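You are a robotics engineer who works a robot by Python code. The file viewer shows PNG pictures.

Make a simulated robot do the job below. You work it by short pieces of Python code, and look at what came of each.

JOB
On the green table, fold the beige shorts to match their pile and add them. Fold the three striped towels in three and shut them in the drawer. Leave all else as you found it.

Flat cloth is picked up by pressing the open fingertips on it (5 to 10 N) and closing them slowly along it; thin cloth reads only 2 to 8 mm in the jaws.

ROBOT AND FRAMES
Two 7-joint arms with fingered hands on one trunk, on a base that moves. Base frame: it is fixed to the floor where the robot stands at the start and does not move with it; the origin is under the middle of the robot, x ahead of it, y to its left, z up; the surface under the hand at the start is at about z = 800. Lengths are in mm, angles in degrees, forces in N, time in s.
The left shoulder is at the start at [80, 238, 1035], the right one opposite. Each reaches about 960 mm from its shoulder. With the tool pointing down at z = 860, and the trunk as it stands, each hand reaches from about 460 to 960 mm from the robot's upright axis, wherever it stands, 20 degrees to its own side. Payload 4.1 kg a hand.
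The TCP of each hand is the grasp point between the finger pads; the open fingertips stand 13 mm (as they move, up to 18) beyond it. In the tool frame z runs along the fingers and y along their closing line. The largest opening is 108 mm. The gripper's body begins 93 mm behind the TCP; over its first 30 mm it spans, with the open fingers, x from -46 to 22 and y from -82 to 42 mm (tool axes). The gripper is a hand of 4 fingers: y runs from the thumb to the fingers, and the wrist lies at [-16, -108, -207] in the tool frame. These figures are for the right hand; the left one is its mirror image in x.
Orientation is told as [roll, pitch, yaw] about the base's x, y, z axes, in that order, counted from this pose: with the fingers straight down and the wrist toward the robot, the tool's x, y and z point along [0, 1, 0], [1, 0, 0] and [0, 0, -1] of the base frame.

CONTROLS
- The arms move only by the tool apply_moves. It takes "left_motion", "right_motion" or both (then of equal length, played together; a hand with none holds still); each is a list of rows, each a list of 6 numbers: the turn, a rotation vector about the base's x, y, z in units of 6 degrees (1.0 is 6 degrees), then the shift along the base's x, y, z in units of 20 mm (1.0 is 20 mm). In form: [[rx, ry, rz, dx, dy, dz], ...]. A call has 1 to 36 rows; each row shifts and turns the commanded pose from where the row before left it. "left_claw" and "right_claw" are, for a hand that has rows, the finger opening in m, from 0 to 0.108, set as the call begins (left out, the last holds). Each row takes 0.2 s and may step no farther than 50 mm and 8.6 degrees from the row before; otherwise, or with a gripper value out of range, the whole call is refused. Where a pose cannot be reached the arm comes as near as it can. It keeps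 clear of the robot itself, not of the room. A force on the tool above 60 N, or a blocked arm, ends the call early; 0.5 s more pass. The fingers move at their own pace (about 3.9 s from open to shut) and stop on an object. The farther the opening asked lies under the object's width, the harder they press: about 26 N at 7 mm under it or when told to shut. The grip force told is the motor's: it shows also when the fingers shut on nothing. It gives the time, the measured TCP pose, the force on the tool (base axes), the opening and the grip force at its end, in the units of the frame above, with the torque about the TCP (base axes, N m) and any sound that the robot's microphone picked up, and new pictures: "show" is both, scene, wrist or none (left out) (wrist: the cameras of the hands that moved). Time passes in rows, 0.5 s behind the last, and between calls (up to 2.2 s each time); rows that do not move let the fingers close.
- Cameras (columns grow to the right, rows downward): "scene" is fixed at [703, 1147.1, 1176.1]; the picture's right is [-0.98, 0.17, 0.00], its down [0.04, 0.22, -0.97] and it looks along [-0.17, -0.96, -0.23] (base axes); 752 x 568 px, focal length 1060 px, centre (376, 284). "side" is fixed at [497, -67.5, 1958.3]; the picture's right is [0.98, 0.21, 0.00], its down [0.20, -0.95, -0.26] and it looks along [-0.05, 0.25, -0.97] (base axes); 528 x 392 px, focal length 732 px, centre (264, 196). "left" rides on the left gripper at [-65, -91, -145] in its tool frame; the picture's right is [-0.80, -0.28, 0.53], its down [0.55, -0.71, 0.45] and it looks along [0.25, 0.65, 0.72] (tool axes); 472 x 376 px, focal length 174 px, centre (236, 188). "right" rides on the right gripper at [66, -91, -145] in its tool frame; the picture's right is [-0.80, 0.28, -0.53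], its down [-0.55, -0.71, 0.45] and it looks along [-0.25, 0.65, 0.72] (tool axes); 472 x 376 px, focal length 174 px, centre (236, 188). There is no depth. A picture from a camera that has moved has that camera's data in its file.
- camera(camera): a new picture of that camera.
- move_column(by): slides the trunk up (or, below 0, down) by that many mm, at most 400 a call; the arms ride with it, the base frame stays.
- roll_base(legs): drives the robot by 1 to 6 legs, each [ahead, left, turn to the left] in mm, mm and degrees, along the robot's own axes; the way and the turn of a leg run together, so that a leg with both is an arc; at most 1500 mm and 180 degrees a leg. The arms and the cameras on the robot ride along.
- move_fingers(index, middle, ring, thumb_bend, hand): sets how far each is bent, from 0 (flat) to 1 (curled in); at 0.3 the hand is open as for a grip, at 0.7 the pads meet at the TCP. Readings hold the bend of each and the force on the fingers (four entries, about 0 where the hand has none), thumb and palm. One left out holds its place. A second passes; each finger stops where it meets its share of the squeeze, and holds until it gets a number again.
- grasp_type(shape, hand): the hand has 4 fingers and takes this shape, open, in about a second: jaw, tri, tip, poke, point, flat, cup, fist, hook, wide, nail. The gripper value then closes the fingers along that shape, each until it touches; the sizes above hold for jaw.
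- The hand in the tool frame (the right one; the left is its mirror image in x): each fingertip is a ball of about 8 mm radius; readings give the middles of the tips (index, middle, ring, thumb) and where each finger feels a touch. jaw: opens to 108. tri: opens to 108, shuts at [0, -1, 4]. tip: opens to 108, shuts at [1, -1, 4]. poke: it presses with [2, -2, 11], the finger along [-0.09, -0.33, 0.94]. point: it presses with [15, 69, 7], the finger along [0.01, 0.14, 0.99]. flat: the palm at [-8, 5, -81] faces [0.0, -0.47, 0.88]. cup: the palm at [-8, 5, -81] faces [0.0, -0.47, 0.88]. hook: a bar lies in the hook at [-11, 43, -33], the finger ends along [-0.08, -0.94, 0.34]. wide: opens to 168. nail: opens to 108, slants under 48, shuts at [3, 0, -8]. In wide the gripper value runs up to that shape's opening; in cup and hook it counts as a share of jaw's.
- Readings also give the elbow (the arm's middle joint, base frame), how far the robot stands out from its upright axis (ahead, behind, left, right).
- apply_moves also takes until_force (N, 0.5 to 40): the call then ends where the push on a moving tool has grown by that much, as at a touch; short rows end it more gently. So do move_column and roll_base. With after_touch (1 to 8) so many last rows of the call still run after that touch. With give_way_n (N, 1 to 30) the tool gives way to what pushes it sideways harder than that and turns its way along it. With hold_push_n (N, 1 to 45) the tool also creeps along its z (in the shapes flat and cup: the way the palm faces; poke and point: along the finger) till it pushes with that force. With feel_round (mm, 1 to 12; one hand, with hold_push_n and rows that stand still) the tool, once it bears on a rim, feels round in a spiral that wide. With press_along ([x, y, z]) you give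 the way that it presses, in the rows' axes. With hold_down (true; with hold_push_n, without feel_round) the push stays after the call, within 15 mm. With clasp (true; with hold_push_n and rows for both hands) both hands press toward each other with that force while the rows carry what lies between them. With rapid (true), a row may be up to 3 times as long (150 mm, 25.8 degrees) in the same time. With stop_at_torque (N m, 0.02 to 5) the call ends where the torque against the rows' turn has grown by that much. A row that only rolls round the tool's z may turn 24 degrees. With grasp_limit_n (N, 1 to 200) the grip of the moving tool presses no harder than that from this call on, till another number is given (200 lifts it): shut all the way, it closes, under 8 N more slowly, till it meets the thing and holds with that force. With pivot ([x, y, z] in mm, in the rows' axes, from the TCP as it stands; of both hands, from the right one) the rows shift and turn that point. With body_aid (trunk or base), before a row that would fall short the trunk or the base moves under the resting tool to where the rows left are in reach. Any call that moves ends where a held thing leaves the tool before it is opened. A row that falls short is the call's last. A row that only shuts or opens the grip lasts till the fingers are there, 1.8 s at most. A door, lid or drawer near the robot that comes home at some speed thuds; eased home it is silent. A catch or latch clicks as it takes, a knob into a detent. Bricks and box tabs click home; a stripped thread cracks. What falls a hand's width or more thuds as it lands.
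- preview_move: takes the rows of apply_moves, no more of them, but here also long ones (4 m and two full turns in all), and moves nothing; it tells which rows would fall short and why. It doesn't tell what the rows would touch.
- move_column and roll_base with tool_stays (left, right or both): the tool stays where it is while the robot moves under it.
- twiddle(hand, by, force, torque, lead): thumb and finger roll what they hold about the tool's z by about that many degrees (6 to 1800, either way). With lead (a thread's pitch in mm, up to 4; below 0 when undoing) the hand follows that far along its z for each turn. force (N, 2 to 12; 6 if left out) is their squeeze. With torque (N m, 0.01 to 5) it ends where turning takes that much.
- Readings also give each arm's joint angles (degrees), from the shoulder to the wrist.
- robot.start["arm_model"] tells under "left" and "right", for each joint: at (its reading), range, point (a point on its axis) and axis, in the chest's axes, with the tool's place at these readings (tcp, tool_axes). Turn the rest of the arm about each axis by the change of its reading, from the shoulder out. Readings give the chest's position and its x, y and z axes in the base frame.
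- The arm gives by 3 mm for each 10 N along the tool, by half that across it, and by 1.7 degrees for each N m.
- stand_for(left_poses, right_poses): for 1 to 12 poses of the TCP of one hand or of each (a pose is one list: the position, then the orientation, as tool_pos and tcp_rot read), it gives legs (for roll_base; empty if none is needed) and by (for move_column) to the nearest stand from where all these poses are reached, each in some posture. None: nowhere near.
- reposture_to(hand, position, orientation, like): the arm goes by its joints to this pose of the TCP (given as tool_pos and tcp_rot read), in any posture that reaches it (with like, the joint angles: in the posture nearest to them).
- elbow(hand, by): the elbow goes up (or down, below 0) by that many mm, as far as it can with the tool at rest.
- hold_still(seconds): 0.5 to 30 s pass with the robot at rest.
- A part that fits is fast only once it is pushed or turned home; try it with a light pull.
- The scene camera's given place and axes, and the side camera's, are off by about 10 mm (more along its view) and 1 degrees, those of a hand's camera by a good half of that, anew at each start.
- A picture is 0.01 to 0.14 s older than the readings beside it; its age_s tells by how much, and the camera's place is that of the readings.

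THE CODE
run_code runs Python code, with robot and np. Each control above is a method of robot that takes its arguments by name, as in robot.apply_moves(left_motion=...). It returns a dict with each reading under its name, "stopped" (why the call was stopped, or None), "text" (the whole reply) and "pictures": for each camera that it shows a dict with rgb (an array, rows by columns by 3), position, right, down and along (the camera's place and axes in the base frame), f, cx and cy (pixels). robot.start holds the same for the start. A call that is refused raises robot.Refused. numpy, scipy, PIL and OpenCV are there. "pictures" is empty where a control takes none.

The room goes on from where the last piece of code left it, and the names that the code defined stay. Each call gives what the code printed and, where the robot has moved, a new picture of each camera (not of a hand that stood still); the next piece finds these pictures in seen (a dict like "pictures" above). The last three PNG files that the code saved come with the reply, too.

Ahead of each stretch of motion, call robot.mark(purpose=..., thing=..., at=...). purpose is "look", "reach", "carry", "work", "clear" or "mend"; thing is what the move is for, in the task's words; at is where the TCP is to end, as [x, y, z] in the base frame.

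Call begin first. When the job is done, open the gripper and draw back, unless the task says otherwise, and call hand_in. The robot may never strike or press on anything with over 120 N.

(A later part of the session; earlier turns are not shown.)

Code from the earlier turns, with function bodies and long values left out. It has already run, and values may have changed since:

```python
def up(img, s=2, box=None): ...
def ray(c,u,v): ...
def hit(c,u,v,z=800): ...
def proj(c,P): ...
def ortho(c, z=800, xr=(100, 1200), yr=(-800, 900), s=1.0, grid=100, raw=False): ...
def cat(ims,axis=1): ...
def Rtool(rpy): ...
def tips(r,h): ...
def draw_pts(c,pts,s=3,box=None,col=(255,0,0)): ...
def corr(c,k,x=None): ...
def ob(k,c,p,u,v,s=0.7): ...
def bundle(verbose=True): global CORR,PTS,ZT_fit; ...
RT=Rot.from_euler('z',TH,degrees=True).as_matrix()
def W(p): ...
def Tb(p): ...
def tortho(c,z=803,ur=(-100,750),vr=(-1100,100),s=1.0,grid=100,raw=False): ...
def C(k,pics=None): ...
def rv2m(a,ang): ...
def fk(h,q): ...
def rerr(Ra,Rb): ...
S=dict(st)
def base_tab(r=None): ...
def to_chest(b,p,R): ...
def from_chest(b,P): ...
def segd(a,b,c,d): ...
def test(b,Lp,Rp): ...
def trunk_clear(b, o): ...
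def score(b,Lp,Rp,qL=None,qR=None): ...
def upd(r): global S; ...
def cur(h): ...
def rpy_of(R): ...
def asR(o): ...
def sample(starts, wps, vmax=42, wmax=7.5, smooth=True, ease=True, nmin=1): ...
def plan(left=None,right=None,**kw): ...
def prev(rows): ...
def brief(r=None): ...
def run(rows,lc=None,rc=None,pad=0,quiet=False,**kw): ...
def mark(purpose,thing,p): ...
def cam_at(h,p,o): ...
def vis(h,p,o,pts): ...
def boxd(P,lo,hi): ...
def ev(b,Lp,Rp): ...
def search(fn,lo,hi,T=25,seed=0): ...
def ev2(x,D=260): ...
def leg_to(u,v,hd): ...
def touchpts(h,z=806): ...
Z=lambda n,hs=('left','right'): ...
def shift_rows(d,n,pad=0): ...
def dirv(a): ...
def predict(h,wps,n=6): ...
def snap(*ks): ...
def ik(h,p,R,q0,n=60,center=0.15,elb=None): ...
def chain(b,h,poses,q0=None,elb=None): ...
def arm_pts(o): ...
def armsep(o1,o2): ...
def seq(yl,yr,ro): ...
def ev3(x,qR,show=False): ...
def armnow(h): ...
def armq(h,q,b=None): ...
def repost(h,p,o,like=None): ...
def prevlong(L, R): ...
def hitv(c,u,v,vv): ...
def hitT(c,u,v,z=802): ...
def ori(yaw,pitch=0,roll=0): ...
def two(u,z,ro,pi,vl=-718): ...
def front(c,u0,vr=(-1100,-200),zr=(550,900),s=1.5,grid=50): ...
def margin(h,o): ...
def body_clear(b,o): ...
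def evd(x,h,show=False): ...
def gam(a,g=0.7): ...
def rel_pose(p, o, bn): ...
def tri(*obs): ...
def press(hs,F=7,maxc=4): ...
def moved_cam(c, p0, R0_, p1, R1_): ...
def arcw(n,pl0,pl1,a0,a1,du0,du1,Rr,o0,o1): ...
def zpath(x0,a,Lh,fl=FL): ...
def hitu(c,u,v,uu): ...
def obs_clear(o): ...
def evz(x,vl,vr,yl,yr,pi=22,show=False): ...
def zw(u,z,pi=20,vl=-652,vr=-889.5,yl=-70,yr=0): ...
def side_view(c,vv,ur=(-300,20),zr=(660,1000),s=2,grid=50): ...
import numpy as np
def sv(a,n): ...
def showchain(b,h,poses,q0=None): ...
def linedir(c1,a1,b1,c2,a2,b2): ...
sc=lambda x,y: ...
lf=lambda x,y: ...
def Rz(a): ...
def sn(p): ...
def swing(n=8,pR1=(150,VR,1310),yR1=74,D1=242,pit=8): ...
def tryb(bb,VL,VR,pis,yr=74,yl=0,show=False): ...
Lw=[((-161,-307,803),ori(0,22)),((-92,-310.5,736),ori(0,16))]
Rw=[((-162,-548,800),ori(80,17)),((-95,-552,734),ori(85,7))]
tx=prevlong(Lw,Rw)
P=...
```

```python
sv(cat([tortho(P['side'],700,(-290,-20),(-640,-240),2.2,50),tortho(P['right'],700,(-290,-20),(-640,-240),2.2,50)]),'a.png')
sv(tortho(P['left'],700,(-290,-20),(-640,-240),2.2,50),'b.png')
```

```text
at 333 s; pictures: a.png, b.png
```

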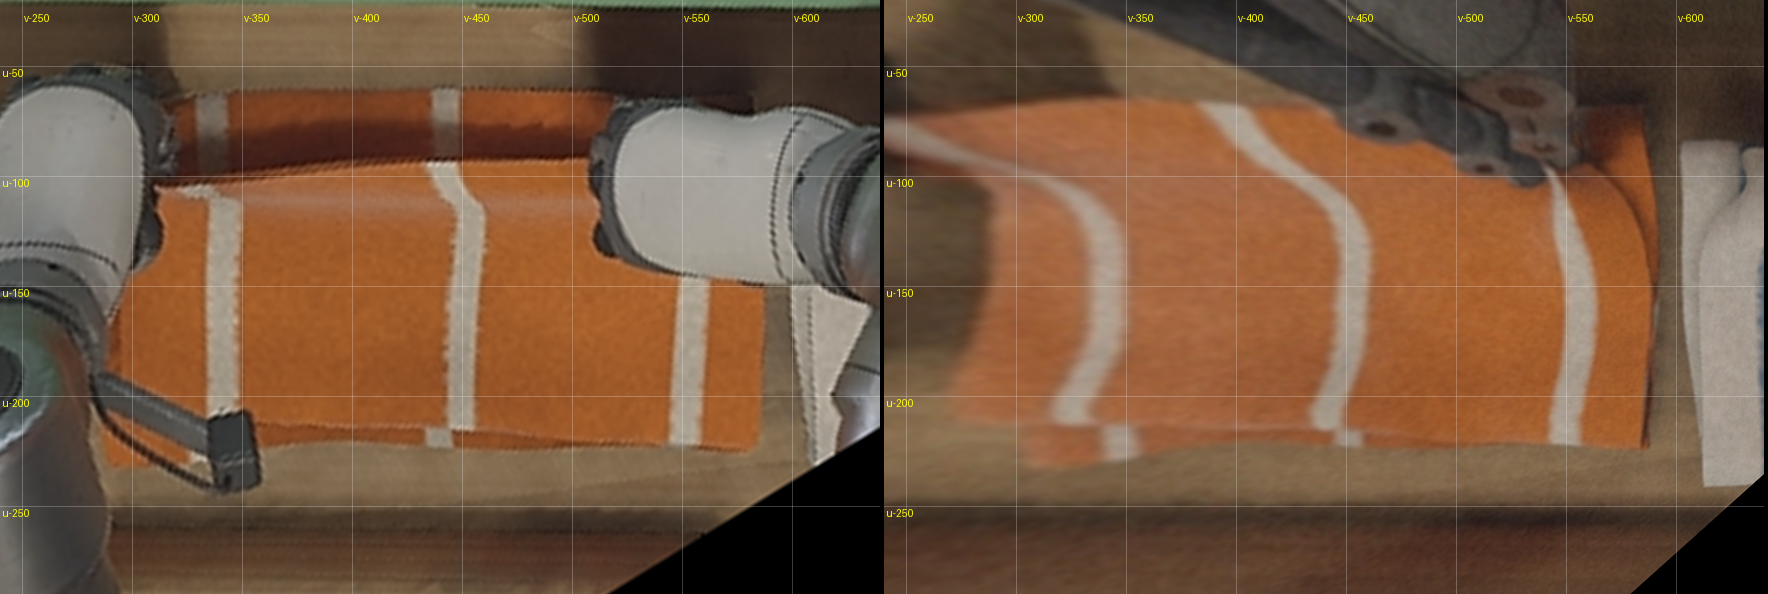

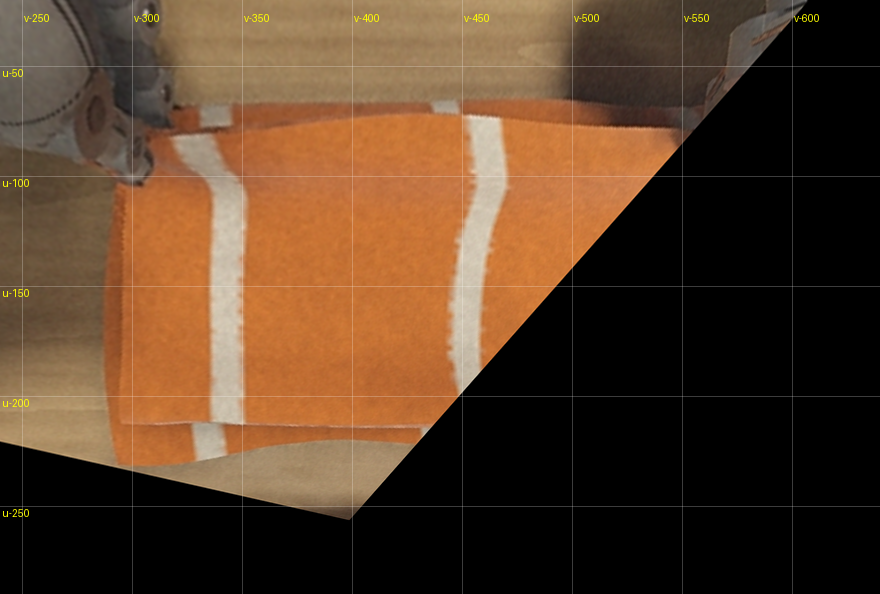

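```python
mark('work','orange striped towel',(-90,-559,710))
rows=plan(left=[((-89,-309.5,731),ori(0,15)),((-86,-304,729),ori(0,14))],right=[((-92,-551,722),ori(86,4)),((-90,-544.5,712),ori(87,2))],vmax=6,wmax=3)
r=run(rows)
press(('right',),F=4,maxc=2)
P=snap('right'); im1=up(gam(P['right']['rgb'],0.7),6,(170,170,330,310))
rr=np.zeros((7,6)); rr[:6,3:]=RT@np.array([0,-15/6,0])/20
r=run({'right':rr},rc=32,hold_push_n=4)
P=snap('right','side','scene'); im2=up(gam(P['right']['rgb'],0.7),6,(170,170,330,310))
sv(cat([im1,im2]),'a.png')
```

```text
t=334.4 stop=None
 left: p=[-86.1, -304.2, 729.2] rpy=[-0.0, 13.8, 0.1] F=[-0.9, -4.1, 0.2] w=0.0 gf=26.5 ff=[0.0, 0.0, 0.0, 0.1, 0.0, 0.1] elb=[-336.0, -28.0, 1066.0] q=[43, 34, -84, 97, 23, -63, 79]
 right: p=[-90.3, -544.0, 712.2] rpy=[2.3, 0.5, 87.1] F=[0.4, 0.6, 1.4] w=0.0 gf=26.1 ff=[0.0, 0.0, 0.1, 0.0, 0.0, 0.0] elb=[-286.0, -898.0, 1035.0] q=[24, 43, -57, 100, 65, -46, -33]
 base=[-606.4, -476.8, 10.0, 1295.4]
 left joints allow a turn about the tool's z of: [50.0, -140.0]
 right joints allow a turn about the tool's z of: [120.0, -230.0]
 stops so far: 1
press [np.float64(711.0)] [2.2]
t=337.6 stop=None
 left: p=[-86.1, -304.5, 729.4] rpy=[-0.0, 13.8, 0.1] F=[-1.1, -3.0, 0.5] w=0.0 gf=26.0 ff=[0.0, 0.0, 0.1, 0.0, 0.0, 0.0] elb=[-336.0, -28.0, 1066.0] q=[43, 34, -84, 97, 24, -63, 79]
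 right: p=[-90.4, -560.1, 708.8] rpy=[2.3, 0.4, 87.1] F=[1.2, -0.7, 2.4] w=29.8 gf=0.0 ff=[0.1, 0.1, 0.1, 0.0, 0.0, 0.1] elb=[-290.0, -907.0, 1039.0] q=[24, 44, -56, 100, 67, -45, -35]
 base=[-606.4, -476.8, 10.0, 1295.5]
 right joints allow a turn about the tool's z of: [120.0, -230.0]
 stops so far: 1
at 338 s; pictures: scene, right, left, side, a.png
```

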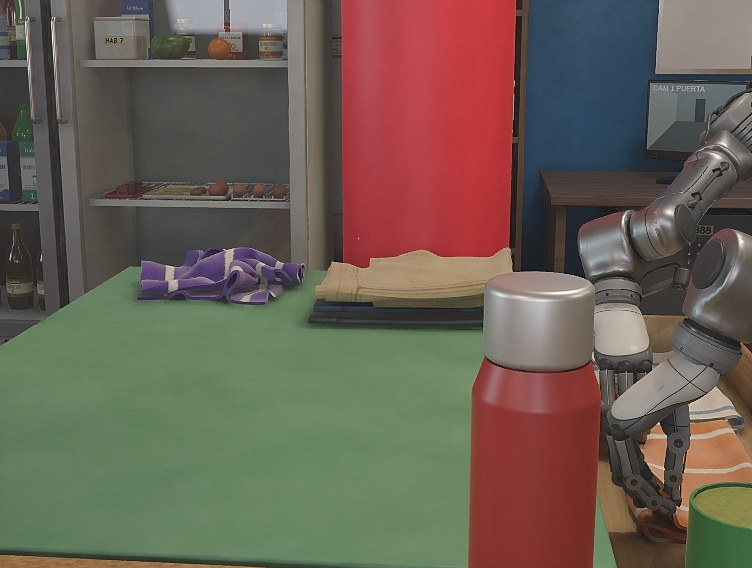

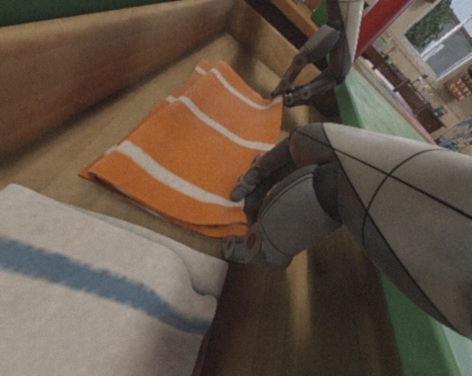

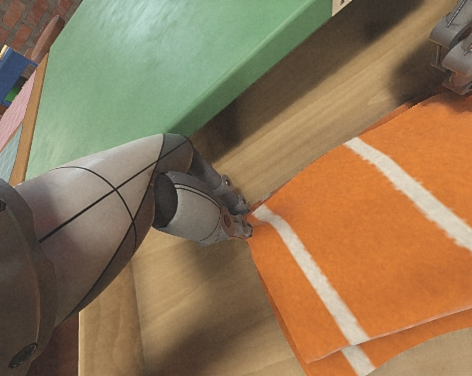

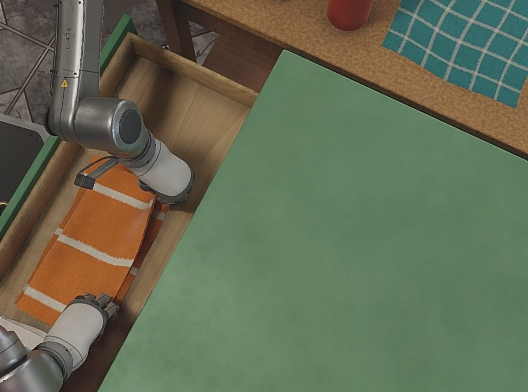

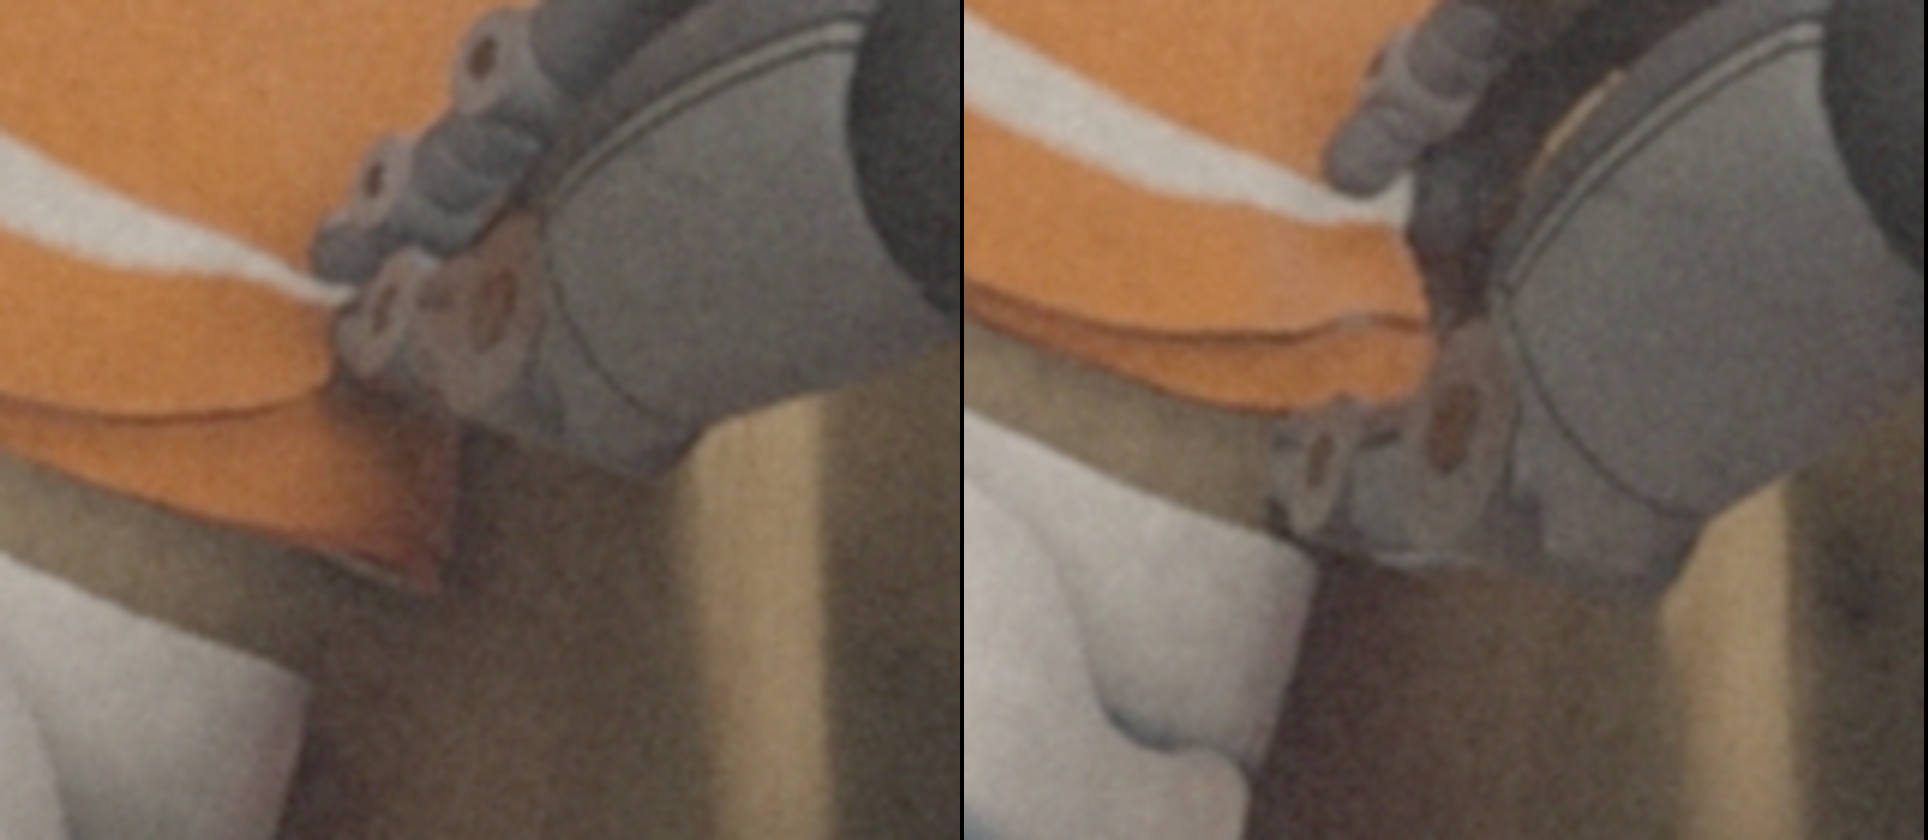

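```python
Lw=[((-86,-303,742),ori(0,12)),((-92,-305,800),ori(2,8)),((-80,-315,880),ori(14,3)),((-55,-325,940),ori(26,0))]
Rw=[((-90,-560,725),ori(87,2)),((-94,-564,790),ori(80,2)),((-105,-580,875),ori(58,2)),((-115,-595,940),ori(36,2))]
a=predict('right',Rw); b=predict('left',Lw); print([round(armsep(x,y)) for x,y in zip(a,b)])
st={h:cur(h) for h in('left','right')}
r1=sample(st,{'left':Lw[:1],'right':Rw[:1]},vmax=3,ease=False)
r2=sample({'left':(np.array(Lw[0][0],float),Lw[0][1]),'right':(np.array(Rw[0][0],float),Rw[0][1])},{'left':Lw[1:],'right':Rw[1:]},vmax=32,wmax=7)
R={h:np.vstack([r1[h],r2[h]]) for h in r1}; print(len(R['left']))
tx=prevlong(Lw,Rw); print(tx)
if 'short' not in tx:
    mark('clear','orange striped towel',Lw[-1][0])
    r=run(R,lc=30)
    P=snap('side','scene','left','right')
    sv(up(gam(P['scene']['rgb'],0.8),5,(580,340,752,568)),'a.png')
    sv(tortho(P['side'],700,(-290,-20),(-700,-240),2.4,50),'b.png')
```

```text
right (-90, -560, 725) err 0 elbow [-289. -909. 1046.] wrist [ -72. -669.  932.] obs 397 q [ 24.  45. -56. 101.  68. -46. -34.]
right (-94, -564, 790) err 0 elbow [-301. -936. 1062.] wrist [ -90. -673.  997.] obs 394 q [ 22.  50. -52. 113.  60. -50. -18.]
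right (-105, -580, 875) err 0 elbow [-337. -960. 1062.] wrist [-141. -680. 1083.] obs 417 q [ 15.  52. -43. 129.  41. -61.  14.]
right (-115, -595, 940) err 0 elbow [-344. -958. 1055.] wrist [-186. -672. 1150.] obs 430 q [ 13.  51. -38. 140.  29. -78.  40.]
left (-86, -303, 742) err 0 elbow [-343.  -24. 1063.] wrist [-149. -287.  967.] obs 180 q [ 42.  34. -82.  98.  22. -64.  78.]
left (-92, -305, 800) err 0 elbow [-349.   -8. 1072.] wrist [-171. -292. 1020.] obs 178 q [ 42.  37. -79. 109.  18. -73.  81.]
left (-80, -315, 880) err 0 elbow [-328.  -21. 1081.] wrist [-178. -325. 1092.] obs 191 q [ 44.  35. -75. 117.  17. -91.  91.]
left (-55, -325, 940) err 0 elbow [-292.  -48. 1100.] wrist [-159. -358. 1147.] obs 223 q [  50.   31.  -72.  117.   21. -103.  101.]
[323, 323, 310, 278]
16
every row is in reach
t=342.1 stop=None
 left: p=[-54.4, -325.2, 939.5] rpy=[-0.1, 0.1, 25.9] F=[0.7, 1.9, 1.0] w=29.2 gf=0.0 ff=[0.0, 0.0, 0.0, 0.1, 0.0, 0.1] elb=[-291.0, -45.0, 1102.0] q=[51, 32, -72, 119, 21, -104, 101]
 right: p=[-114.7, -593.2, 939.7] rpy=[1.1, 1.4, 36.0] F=[0.5, -1.5, -0.8] w=33.2 gf=0.0 ff=[0.0, 0.0, 0.0, 0.1, 0.0, 0.0] elb=[-347.0, -951.0, 1040.0] q=[12, 49, -37, 141, 27, -80, 38]
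 base=[-606.4, -476.8, 10.0, 1294.7]
 clock: 342.1
 left_tool_pos: [282.6, 185.6, 939.5]
 left_tcp_rot: [-0.1, 0.1, 10.7]
 left_wrist_force: [1.2, 1.6, 1.0]
 left_wrist_torque: [-0.27, 0.25, -0.14]
 left_grip_width: 29.2
 left_finger_force: 0.0
 left_shape: jaw
 left_bend: [0.59, 0.59, 0.59, 0.59]
 left_finger forces: [0.0, 0.0, 0.0, 0.1, 0.0, 0.1]
 left_fingertips: [[-8.9, 21.7, 5.1], [10.5, 22.7, 3.5], [27.7, 22.8, -0.3], [0.8, -23.7, 3.2]]
 left_joint angles: [50.7, 32.1, -72.1, 118.8, 21.0, -103.6, 101.3]
 left_elbow: [128.0, 518.0, 1102.0]
 right_tool_pos: [154.2, -57.2, 939.7]
 right_tcp_rot: [1.1, 1.4, 20.8]
 right_wrist_force: [0.1, -1.6, -0.8]
 right_wrist_torque: [0.04, -0.14, 0.08]
 right_grip_width: 33.2
 right_finger_force: 0.0
 right_shape: jaw
 right_bend: [0.58, 0.58, 0.58, 0.57]
 right_finger forces: [0.0, 0.0, 0.0, 0.1, 0.0, 0.0]
 right_fingertips: [[8.7, 23.1, 4.0], [-9.9, 23.9, 3.9], [-28.3, 24.0, 1.0], [-1.5, -25.2, 3.5]]
 right_joint angles: [12.1, 48.6, -37.1, 141.4, 27.0, -80.3, 38.4]
 right_elbow: [-164.0, -342.0, 1040.0]
 left joints allow a turn about the tool's z of: [270.0, -60.0]
 right joints allow a turn about the tool's z of: [50.0, -250.0]
 trunk travel left (down, up): [-802.0, 138.0]
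 robot x, y, heading: [-289.8, 184.1, -5.2]
 stands out: [630.0, 290.0, 430.0, 590.0]
 chest position: [-284.3, 179.9, 1294.7]
 chest axes: [[0.9961, -0.0885, -0.0033], [0.0885, 0.9961, 0.0008], [0.0032, -0.0011, 1.0]]
 stops so far: 1
at 342 s; pictures: scene, right, left, side, a.png, b.png
```

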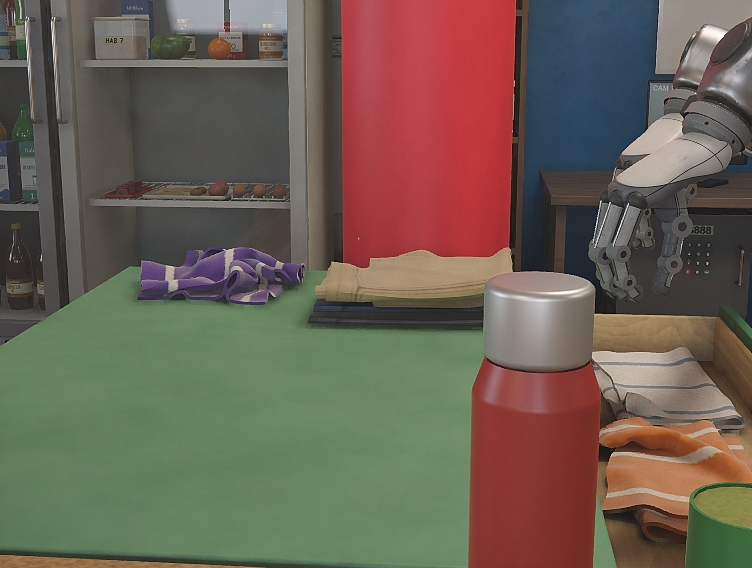

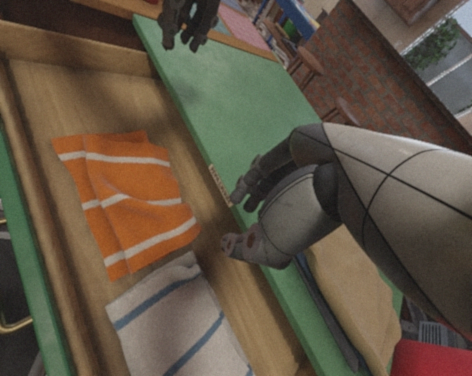

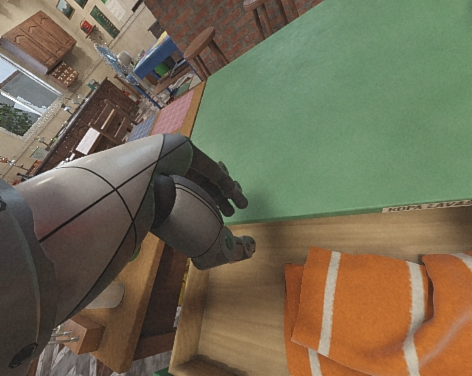

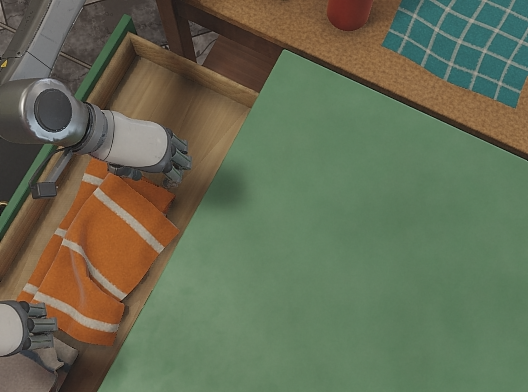

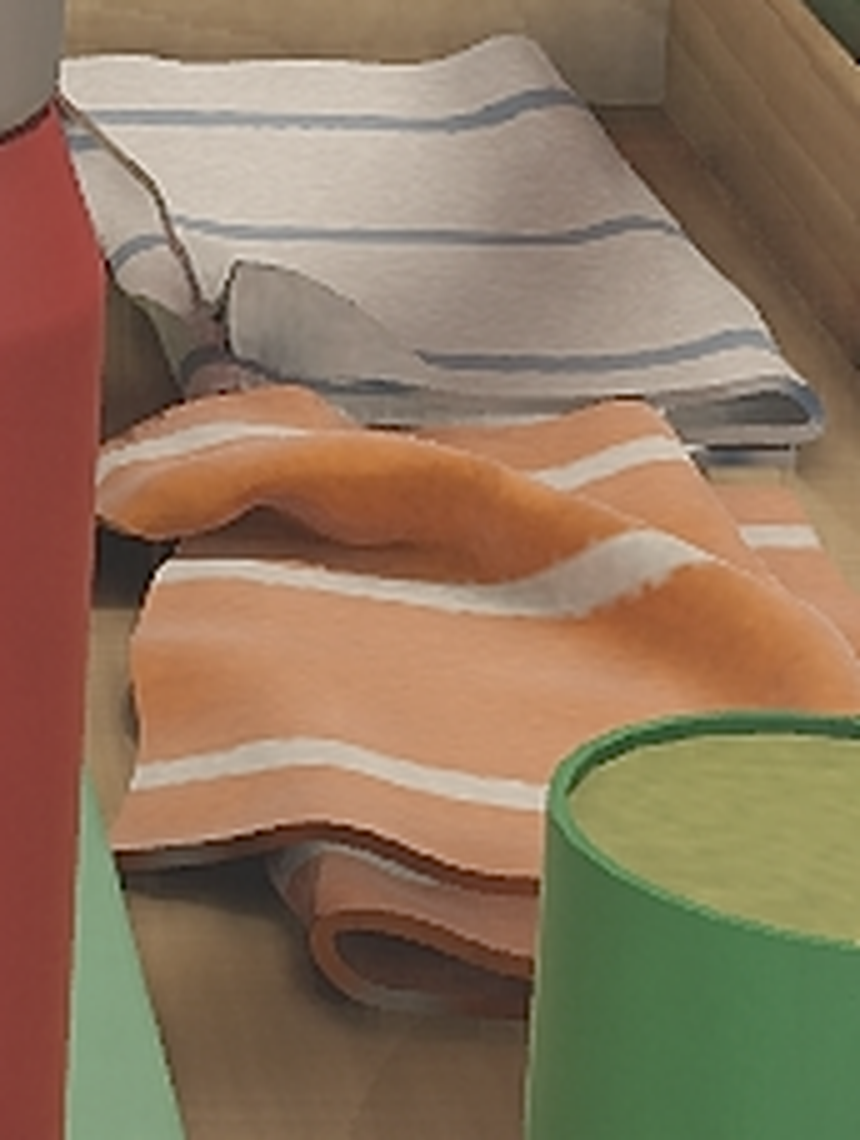

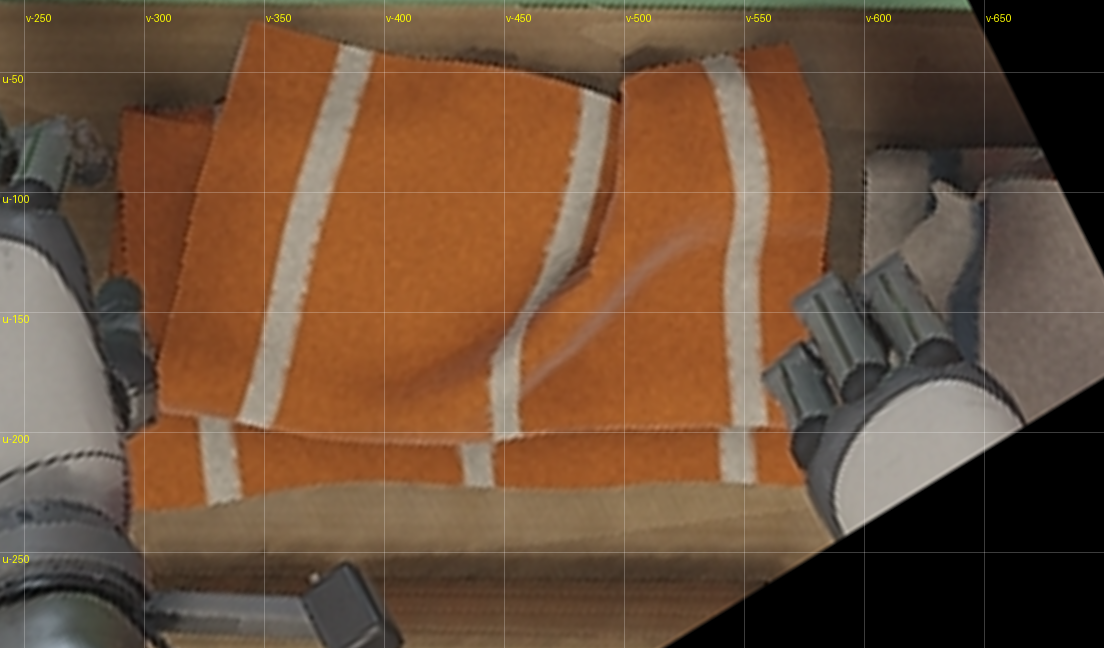

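```python
P=snap('side','scene','left','right')
sv(up(gam(P['right']['rgb'],0.7),7,(40,115,220,300)),'a.png')
sv(up(gam(P['left']['rgb'],0.7),6,(270,225,472,376)),'b.png')
sv(up(gam(P['side']['rgb'],0.8),6,(10,150,200,360)),'c.png')
```

```text
at 342 s; pictures: a.png, b.png, c.png
```

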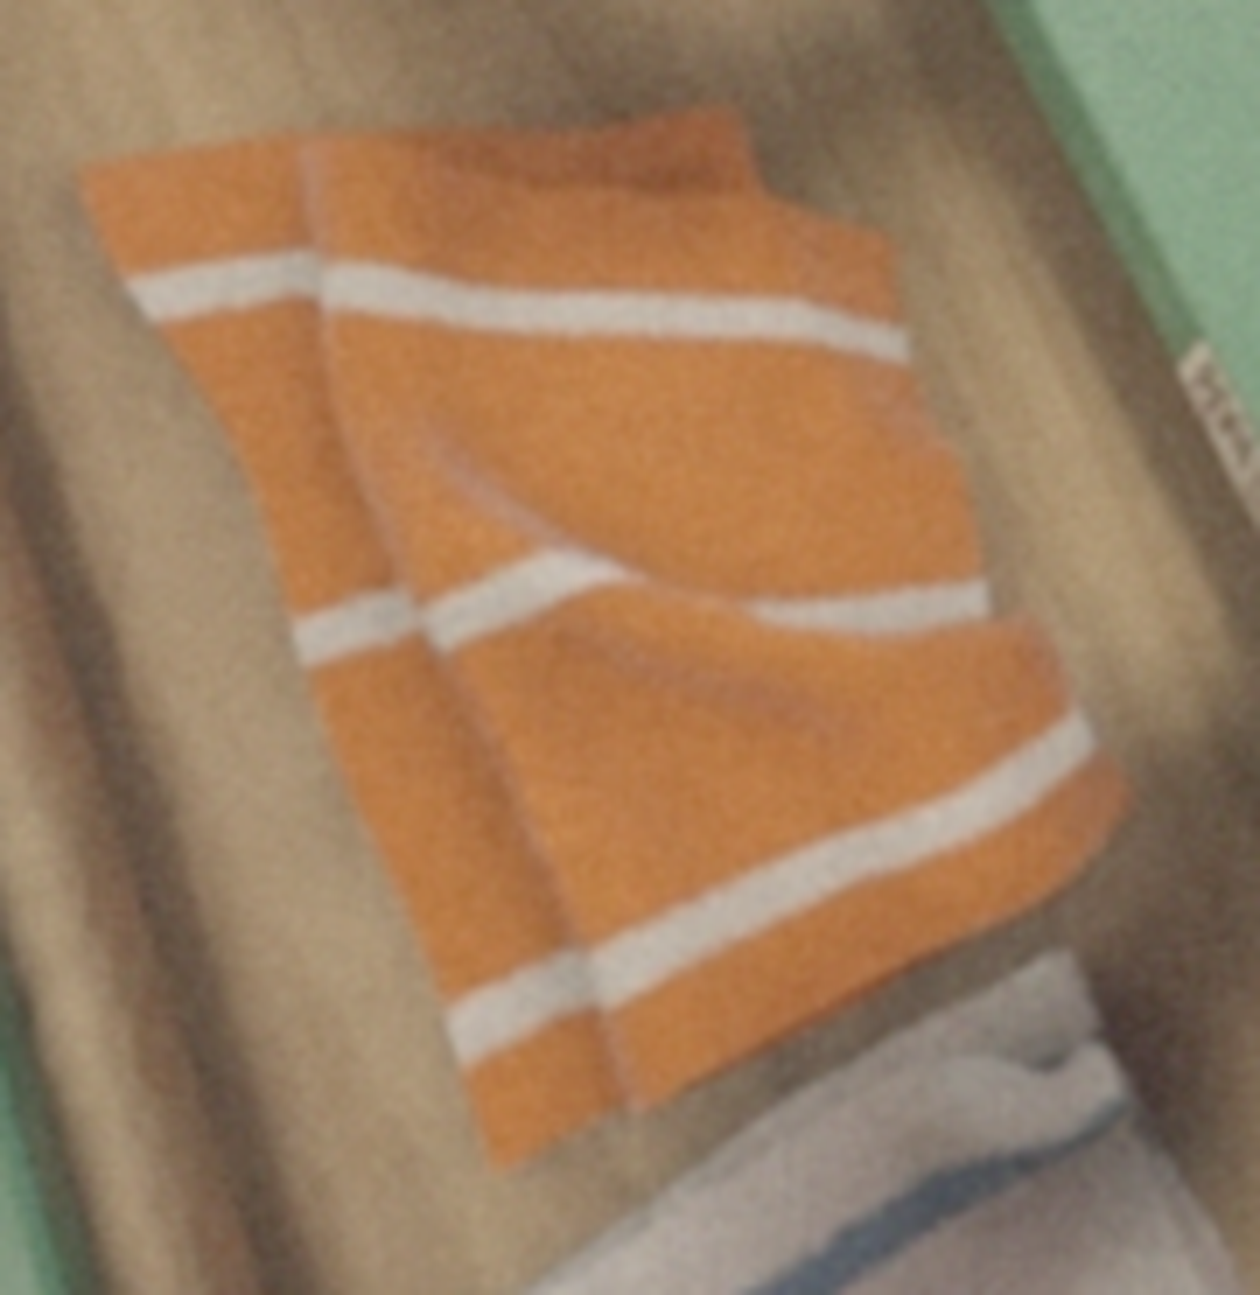

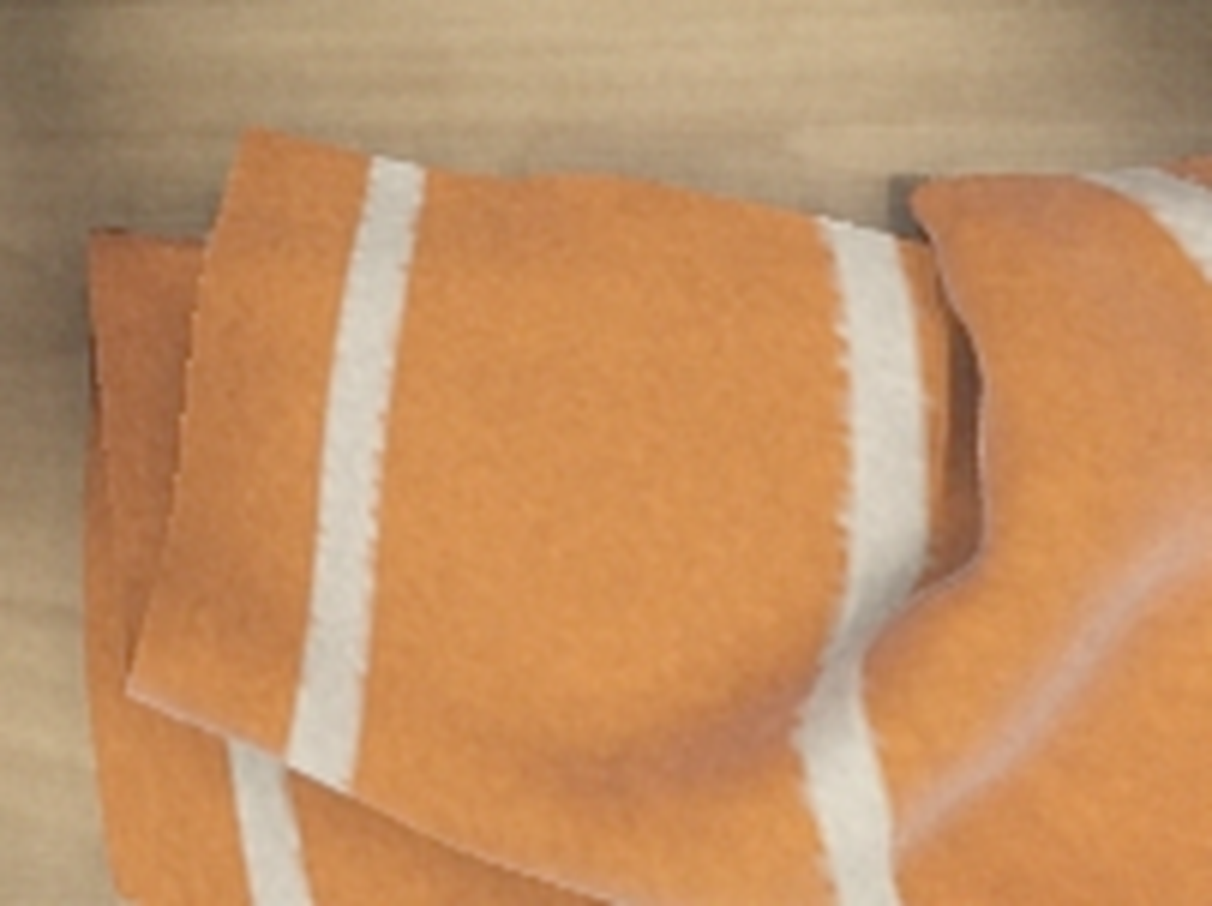

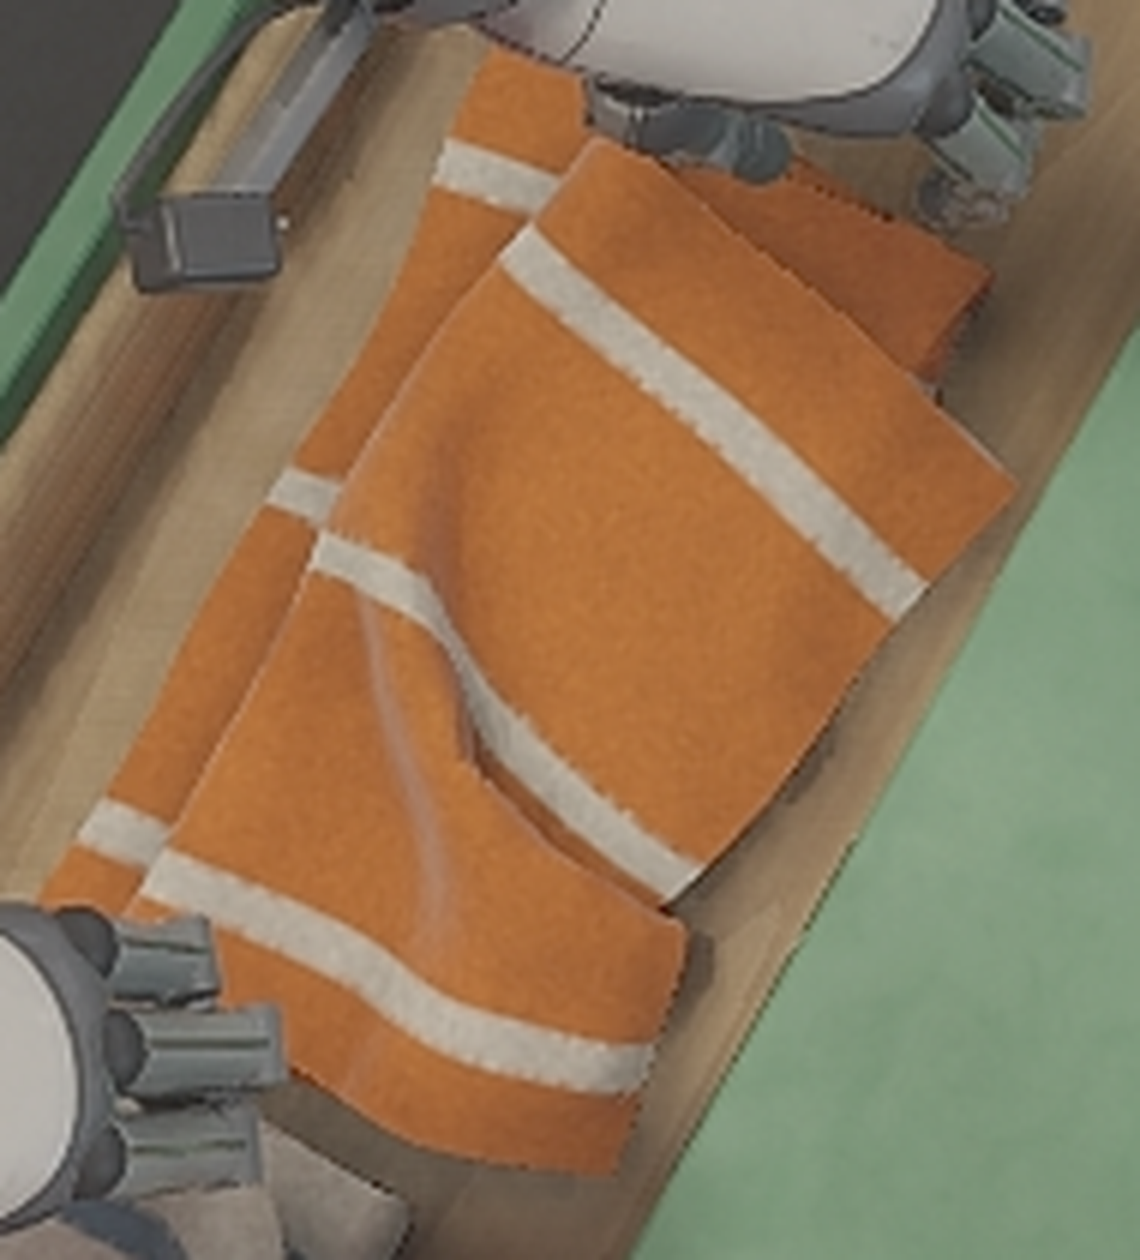

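```python
rg=lambda x,y:(P['right'],40+x/7,115+y/7); lf=lambda x,y:(P['left'],270+x/6,225+y/6); sd=lambda x,y:(P['side'],10+x/6,150+y/6); sc=lambda x,y:(P['scene'],580+x/5,340+y/5)
print('L corner',tri(rg(890,237),lf(247,128),sd(1018,485)), tri(rg(890,237),lf(247,128),sd(1018,485),sc(108,848)))
print('L stripe end',tri(rg(907,345),lf(399,162),sd(911,603),sc(132,775)))
print('M stripe end',tri(rg(986,598),lf(857,226),sd(686,885),sc(163,570)))
print('ruck end',tri(rg(1030,620),lf(912,195),sd(686,930),sc(100,515)))
print('R stripe end',tri(rg(1088,730),lf(1125,175),sd(647,1067)))
print('R corner',tri(rg(1130,795),sd(614,1173)))
print('far fold L',tri(rg(735,108),lf(90,235),sd(990,272),sc(315,925)))
print('near fold L',tri(rg(305,140),lf(128,690),sd(595,140)))
print('near fold R',tri(rg(598,998),sd(150,880)))
print('bottom Lstripe',tri(rg(140,303),sd(443,162)))
print('bottom Rstripe',tri(rg(455,1045),sd(90,820)))
print('white arch',tri(rg(1105,1050),(P['scene'],580+235/5,340+265/5)))
```

```text
L corner (array([ -30.7, -344.8,  695.3]), [0.7, 1.8, 1.2]) (array([ -30.7, -344.8,  695.2]), [0.7, 1.8, 1.2, 0.2])
L stripe end (array([ -41.7, -388.8,  692.9]), [0.7, 1.2, 0.6, 0.8])
M stripe end (array([ -59.1, -489.5,  701. ]), [0.4, 0.8, 0.6, 0.2])
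ruck end (array([ -50.2, -501.7,  707.8]), [2.3, 2.0, 2.0, 4.6])
R stripe end (array([ -45. , -541. ,  695.3]), [1.8, 0.7, 2.5])
R corner (array([ -39.9, -568.3,  691.6]), [0.2, 0.2])
far fold L (array([ -66.3, -292.3,  704.4]), [1.9, 2.3, 0.7, 1.3])
near fold L (array([-185.3, -307.8,  720.4]), [2.5, 3.0, 3.5])
near fold R (array([-195.4, -555.6,  702.7]), [0.5, 0.5])
bottom Lstripe (array([-232. , -332.1,  688.8]), [0.3, 0.3])
bottom Rstripe (array([-224.2, -549.4,  688.5]), [1.0, 1.0])
white arch (array([ -94.8, -630.9,  729.6]), [1.8, 1.8])
at 342 s; pictures: none, as the robot has not moved
```

```python
oLp=ori(-92,-14,-4)
Lw=[((-75,-340,860),ori(-35,-6,-2)),((-72,-358,785),ori(-85,-13,-4)),((-58,-364,737),oLp),((-45,-364.5,714),oLp),((-43.5,-364.5,706),oLp)]
Rw=[((-112,-575,890),ori(62,2)),((-110,-555,845),ori(84,0)),((-109,-548,825),ori(88,0)),((-108,-545,816),ori(88,0)),((-108,-544,814),ori(88,0))]
a=predict('right',Rw); b=predict('left',Lw); print([round(armsep(x,y)) for x,y in zip(a,b)])
tx=prevlong(Lw,Rw); print(tx)
if 'short' not in tx:
    mark('mend','orange striped towel',Lw[-1][0])
    rows=plan(left=Lw[:2],right=Rw[:2],vmax=26,wmax=7.5); rows=plan(left=Lw,right=Rw,vmax=14,wmax=7); print(len(rows['left']))
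    r=run(rows,rc=40)
    P=snap('side','scene','left','right')
    print(Tb(tips(S,'left')).round(1))
    sv(up(gam(P['scene']['rgb'],0.8),5,(560,340,752,568)),'a.png')
    sv(up(gam(P['left']['rgb'],0.7),6,(170,140,370,320)),'b.png')
```

```text
right (-112, -575, 890) err 0 elbow [-326. -966. 1075.] wrist [-141. -678. 1098.] obs 407 q [ 17.  54. -43. 131.  45. -61.  12.]
right (-110, -555, 845) err 0 elbow [-290. -951. 1088.] wrist [-105. -664. 1052.] obs 383 q [ 24.  54. -52. 122.  60. -53. -15.]
right (-109, -548, 825) err 0 elbow [-282. -941. 1084.] wrist [ -97. -657. 1032.] obs 381 q [ 26.  53. -54. 119.  63. -52. -21.]
right (-108, -545, 816) err 0 elbow [-281. -937. 1079.] wrist [ -96. -654. 1023.] obs 383 q [ 26.  52. -55. 117.  62. -51. -21.]
right (-108, -544, 814) err 0 elbow [-281. -936. 1078.] wrist [ -96. -653. 1021.] obs 383 q [ 26.  51. -55. 117.  62. -51. -21.]
left (-75, -340, 860) err 0 elbow [-333.   31. 1137.] wrist [-175. -257. 1055.] obs 211 q [ 50.  46. -87. 114.  13. -44.  61.]
left (-72, -358, 785) err 0 elbow [-260.  -17. 1194.] wrist [-110. -235.  980.] obs 242 q [  67.   39. -114.   94.   22.   -1.   26.]
left (-58, -364, 737) err 0 elbow [-243.  -57. 1173.] wrist [ -87. -242.  935.] obs 238 q [  67.   32. -120.   81.   22.    8.   23.]
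left (-45, -364.5, 714) err 0 elbow [-243.  -75. 1155.] wrist [ -74. -243.  912.] obs 228 q [  65.   28. -120.   74.   21.   12.   25.]
left (-43.5, -364.5, 706) err 0 elbow [-246.  -78. 1145.] wrist [ -72. -243.  904.] obs 222 q [  64.   27. -120.   71.   18.   13.   27.]
[330, 321, 315, 317, 319]
every row is in reach
23
t=347.2 stop=None
 left: p=[-43.9, -364.4, 705.8] rpy=[14.1, -3.8, -93.1] F=[0.8, -0.5, 2.1] w=29.2 gf=0.1 ff=[0.1, 0.0, 0.0, 0.0, 0.0, 0.0] elb=[-247.0, -73.0, 1146.0] q=[64, 29, -119, 73, 18, 13, 26]
 right: p=[-108.5, -544.0, 813.7] rpy=[0.0, 0.2, 88.1] F=[0.9, -0.1, -0.8] w=40.0 gf=0.1 ff=[0.0, 0.1, 0.0, 0.0, 0.0, 0.0] elb=[-286.0, -937.0, 1069.0] q=[24, 50, -53, 118, 60, -53, -21]
 base=[-606.4, -476.8, 10.0, 1295.3]
 clock: 347.2
 left_tool_pos: [282.5, 145.1, 705.8]
 left_tcp_rot: [14.1, -3.8, -108.3]
 left_wrist_force: [0.6, -0.7, 2.1]
 left_wrist_torque: [0.26, -0.01, -0.05]
 left_grip_width: 29.2
 left_finger_force: 0.1
 left_shape: jaw
 left_bend: [0.59, 0.59, 0.59, 0.59]
 left_finger forces: [0.1, 0.0, 0.0, 0.0, 0.0, 0.0]
 left_fingertips: [[-8.9, 21.7, 5.1], [10.5, 22.7, 3.5], [27.7, 22.8, -0.3], [0.8, -23.7, 3.2]]
 left_joint angles: [63.6, 28.6, -119.3, 72.9, 17.6, 12.8, 26.0]
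 left_elbow: [163.0, 479.0, 1146.0]
 right_tool_pos: [173.1, -11.3, 813.7]
 right_tcp_rot: [0.0, 0.2, 72.9]
 right_wrist_force: [0.8, -0.3, -0.8]
 right_wrist_torque: [-0.03, 0.14, 0.04]
 right_grip_width: 40.0
 right_finger_force: 0.1
 right_shape: jaw
 right_bend: [0.55, 0.55, 0.55, 0.55]
 right_finger forces: [0.0, 0.1, 0.0, 0.0, 0.0, 0.0]
 right_fingertips: [[9.1, 26.9, 3.9], [-10.3, 27.8, 4.2], [-27.8, 28.0, 1.3], [-1.7, -28.1, 2.8]]
 right_joint angles: [24.2, 50.4, -53.2, 118.4, 60.5, -52.9, -20.8]
 right_elbow: [-101.0, -344.0, 1069.0]
 left joints allow a turn about the tool's z of: [150.0, -120.0]
 right joints allow a turn about the tool's z of: [140.0, -240.0]
 trunk travel left (down, up): [-802.0, 138.0]
 robot x, y, heading: [-289.8, 184.1, -5.2]
 stands out: [620.0, 290.0, 420.0, 580.0]
 chest position: [-283.6, 180.1, 1295.3]
 chest axes: [[0.9961, -0.0885, -0.0039], [0.0885, 0.9961, 0.0006], [0.0038, -0.0009, 1.0]]
 stops so far: 1
[[ -52.5 -386.   700.1]
 [ -34.1 -387.6  706.5]
 [ -18.4 -388.1  714.3]
 [ -41.1 -341.   701.3]]
at 347 s; pictures: scene, right, left, side, a.png, b.png
```

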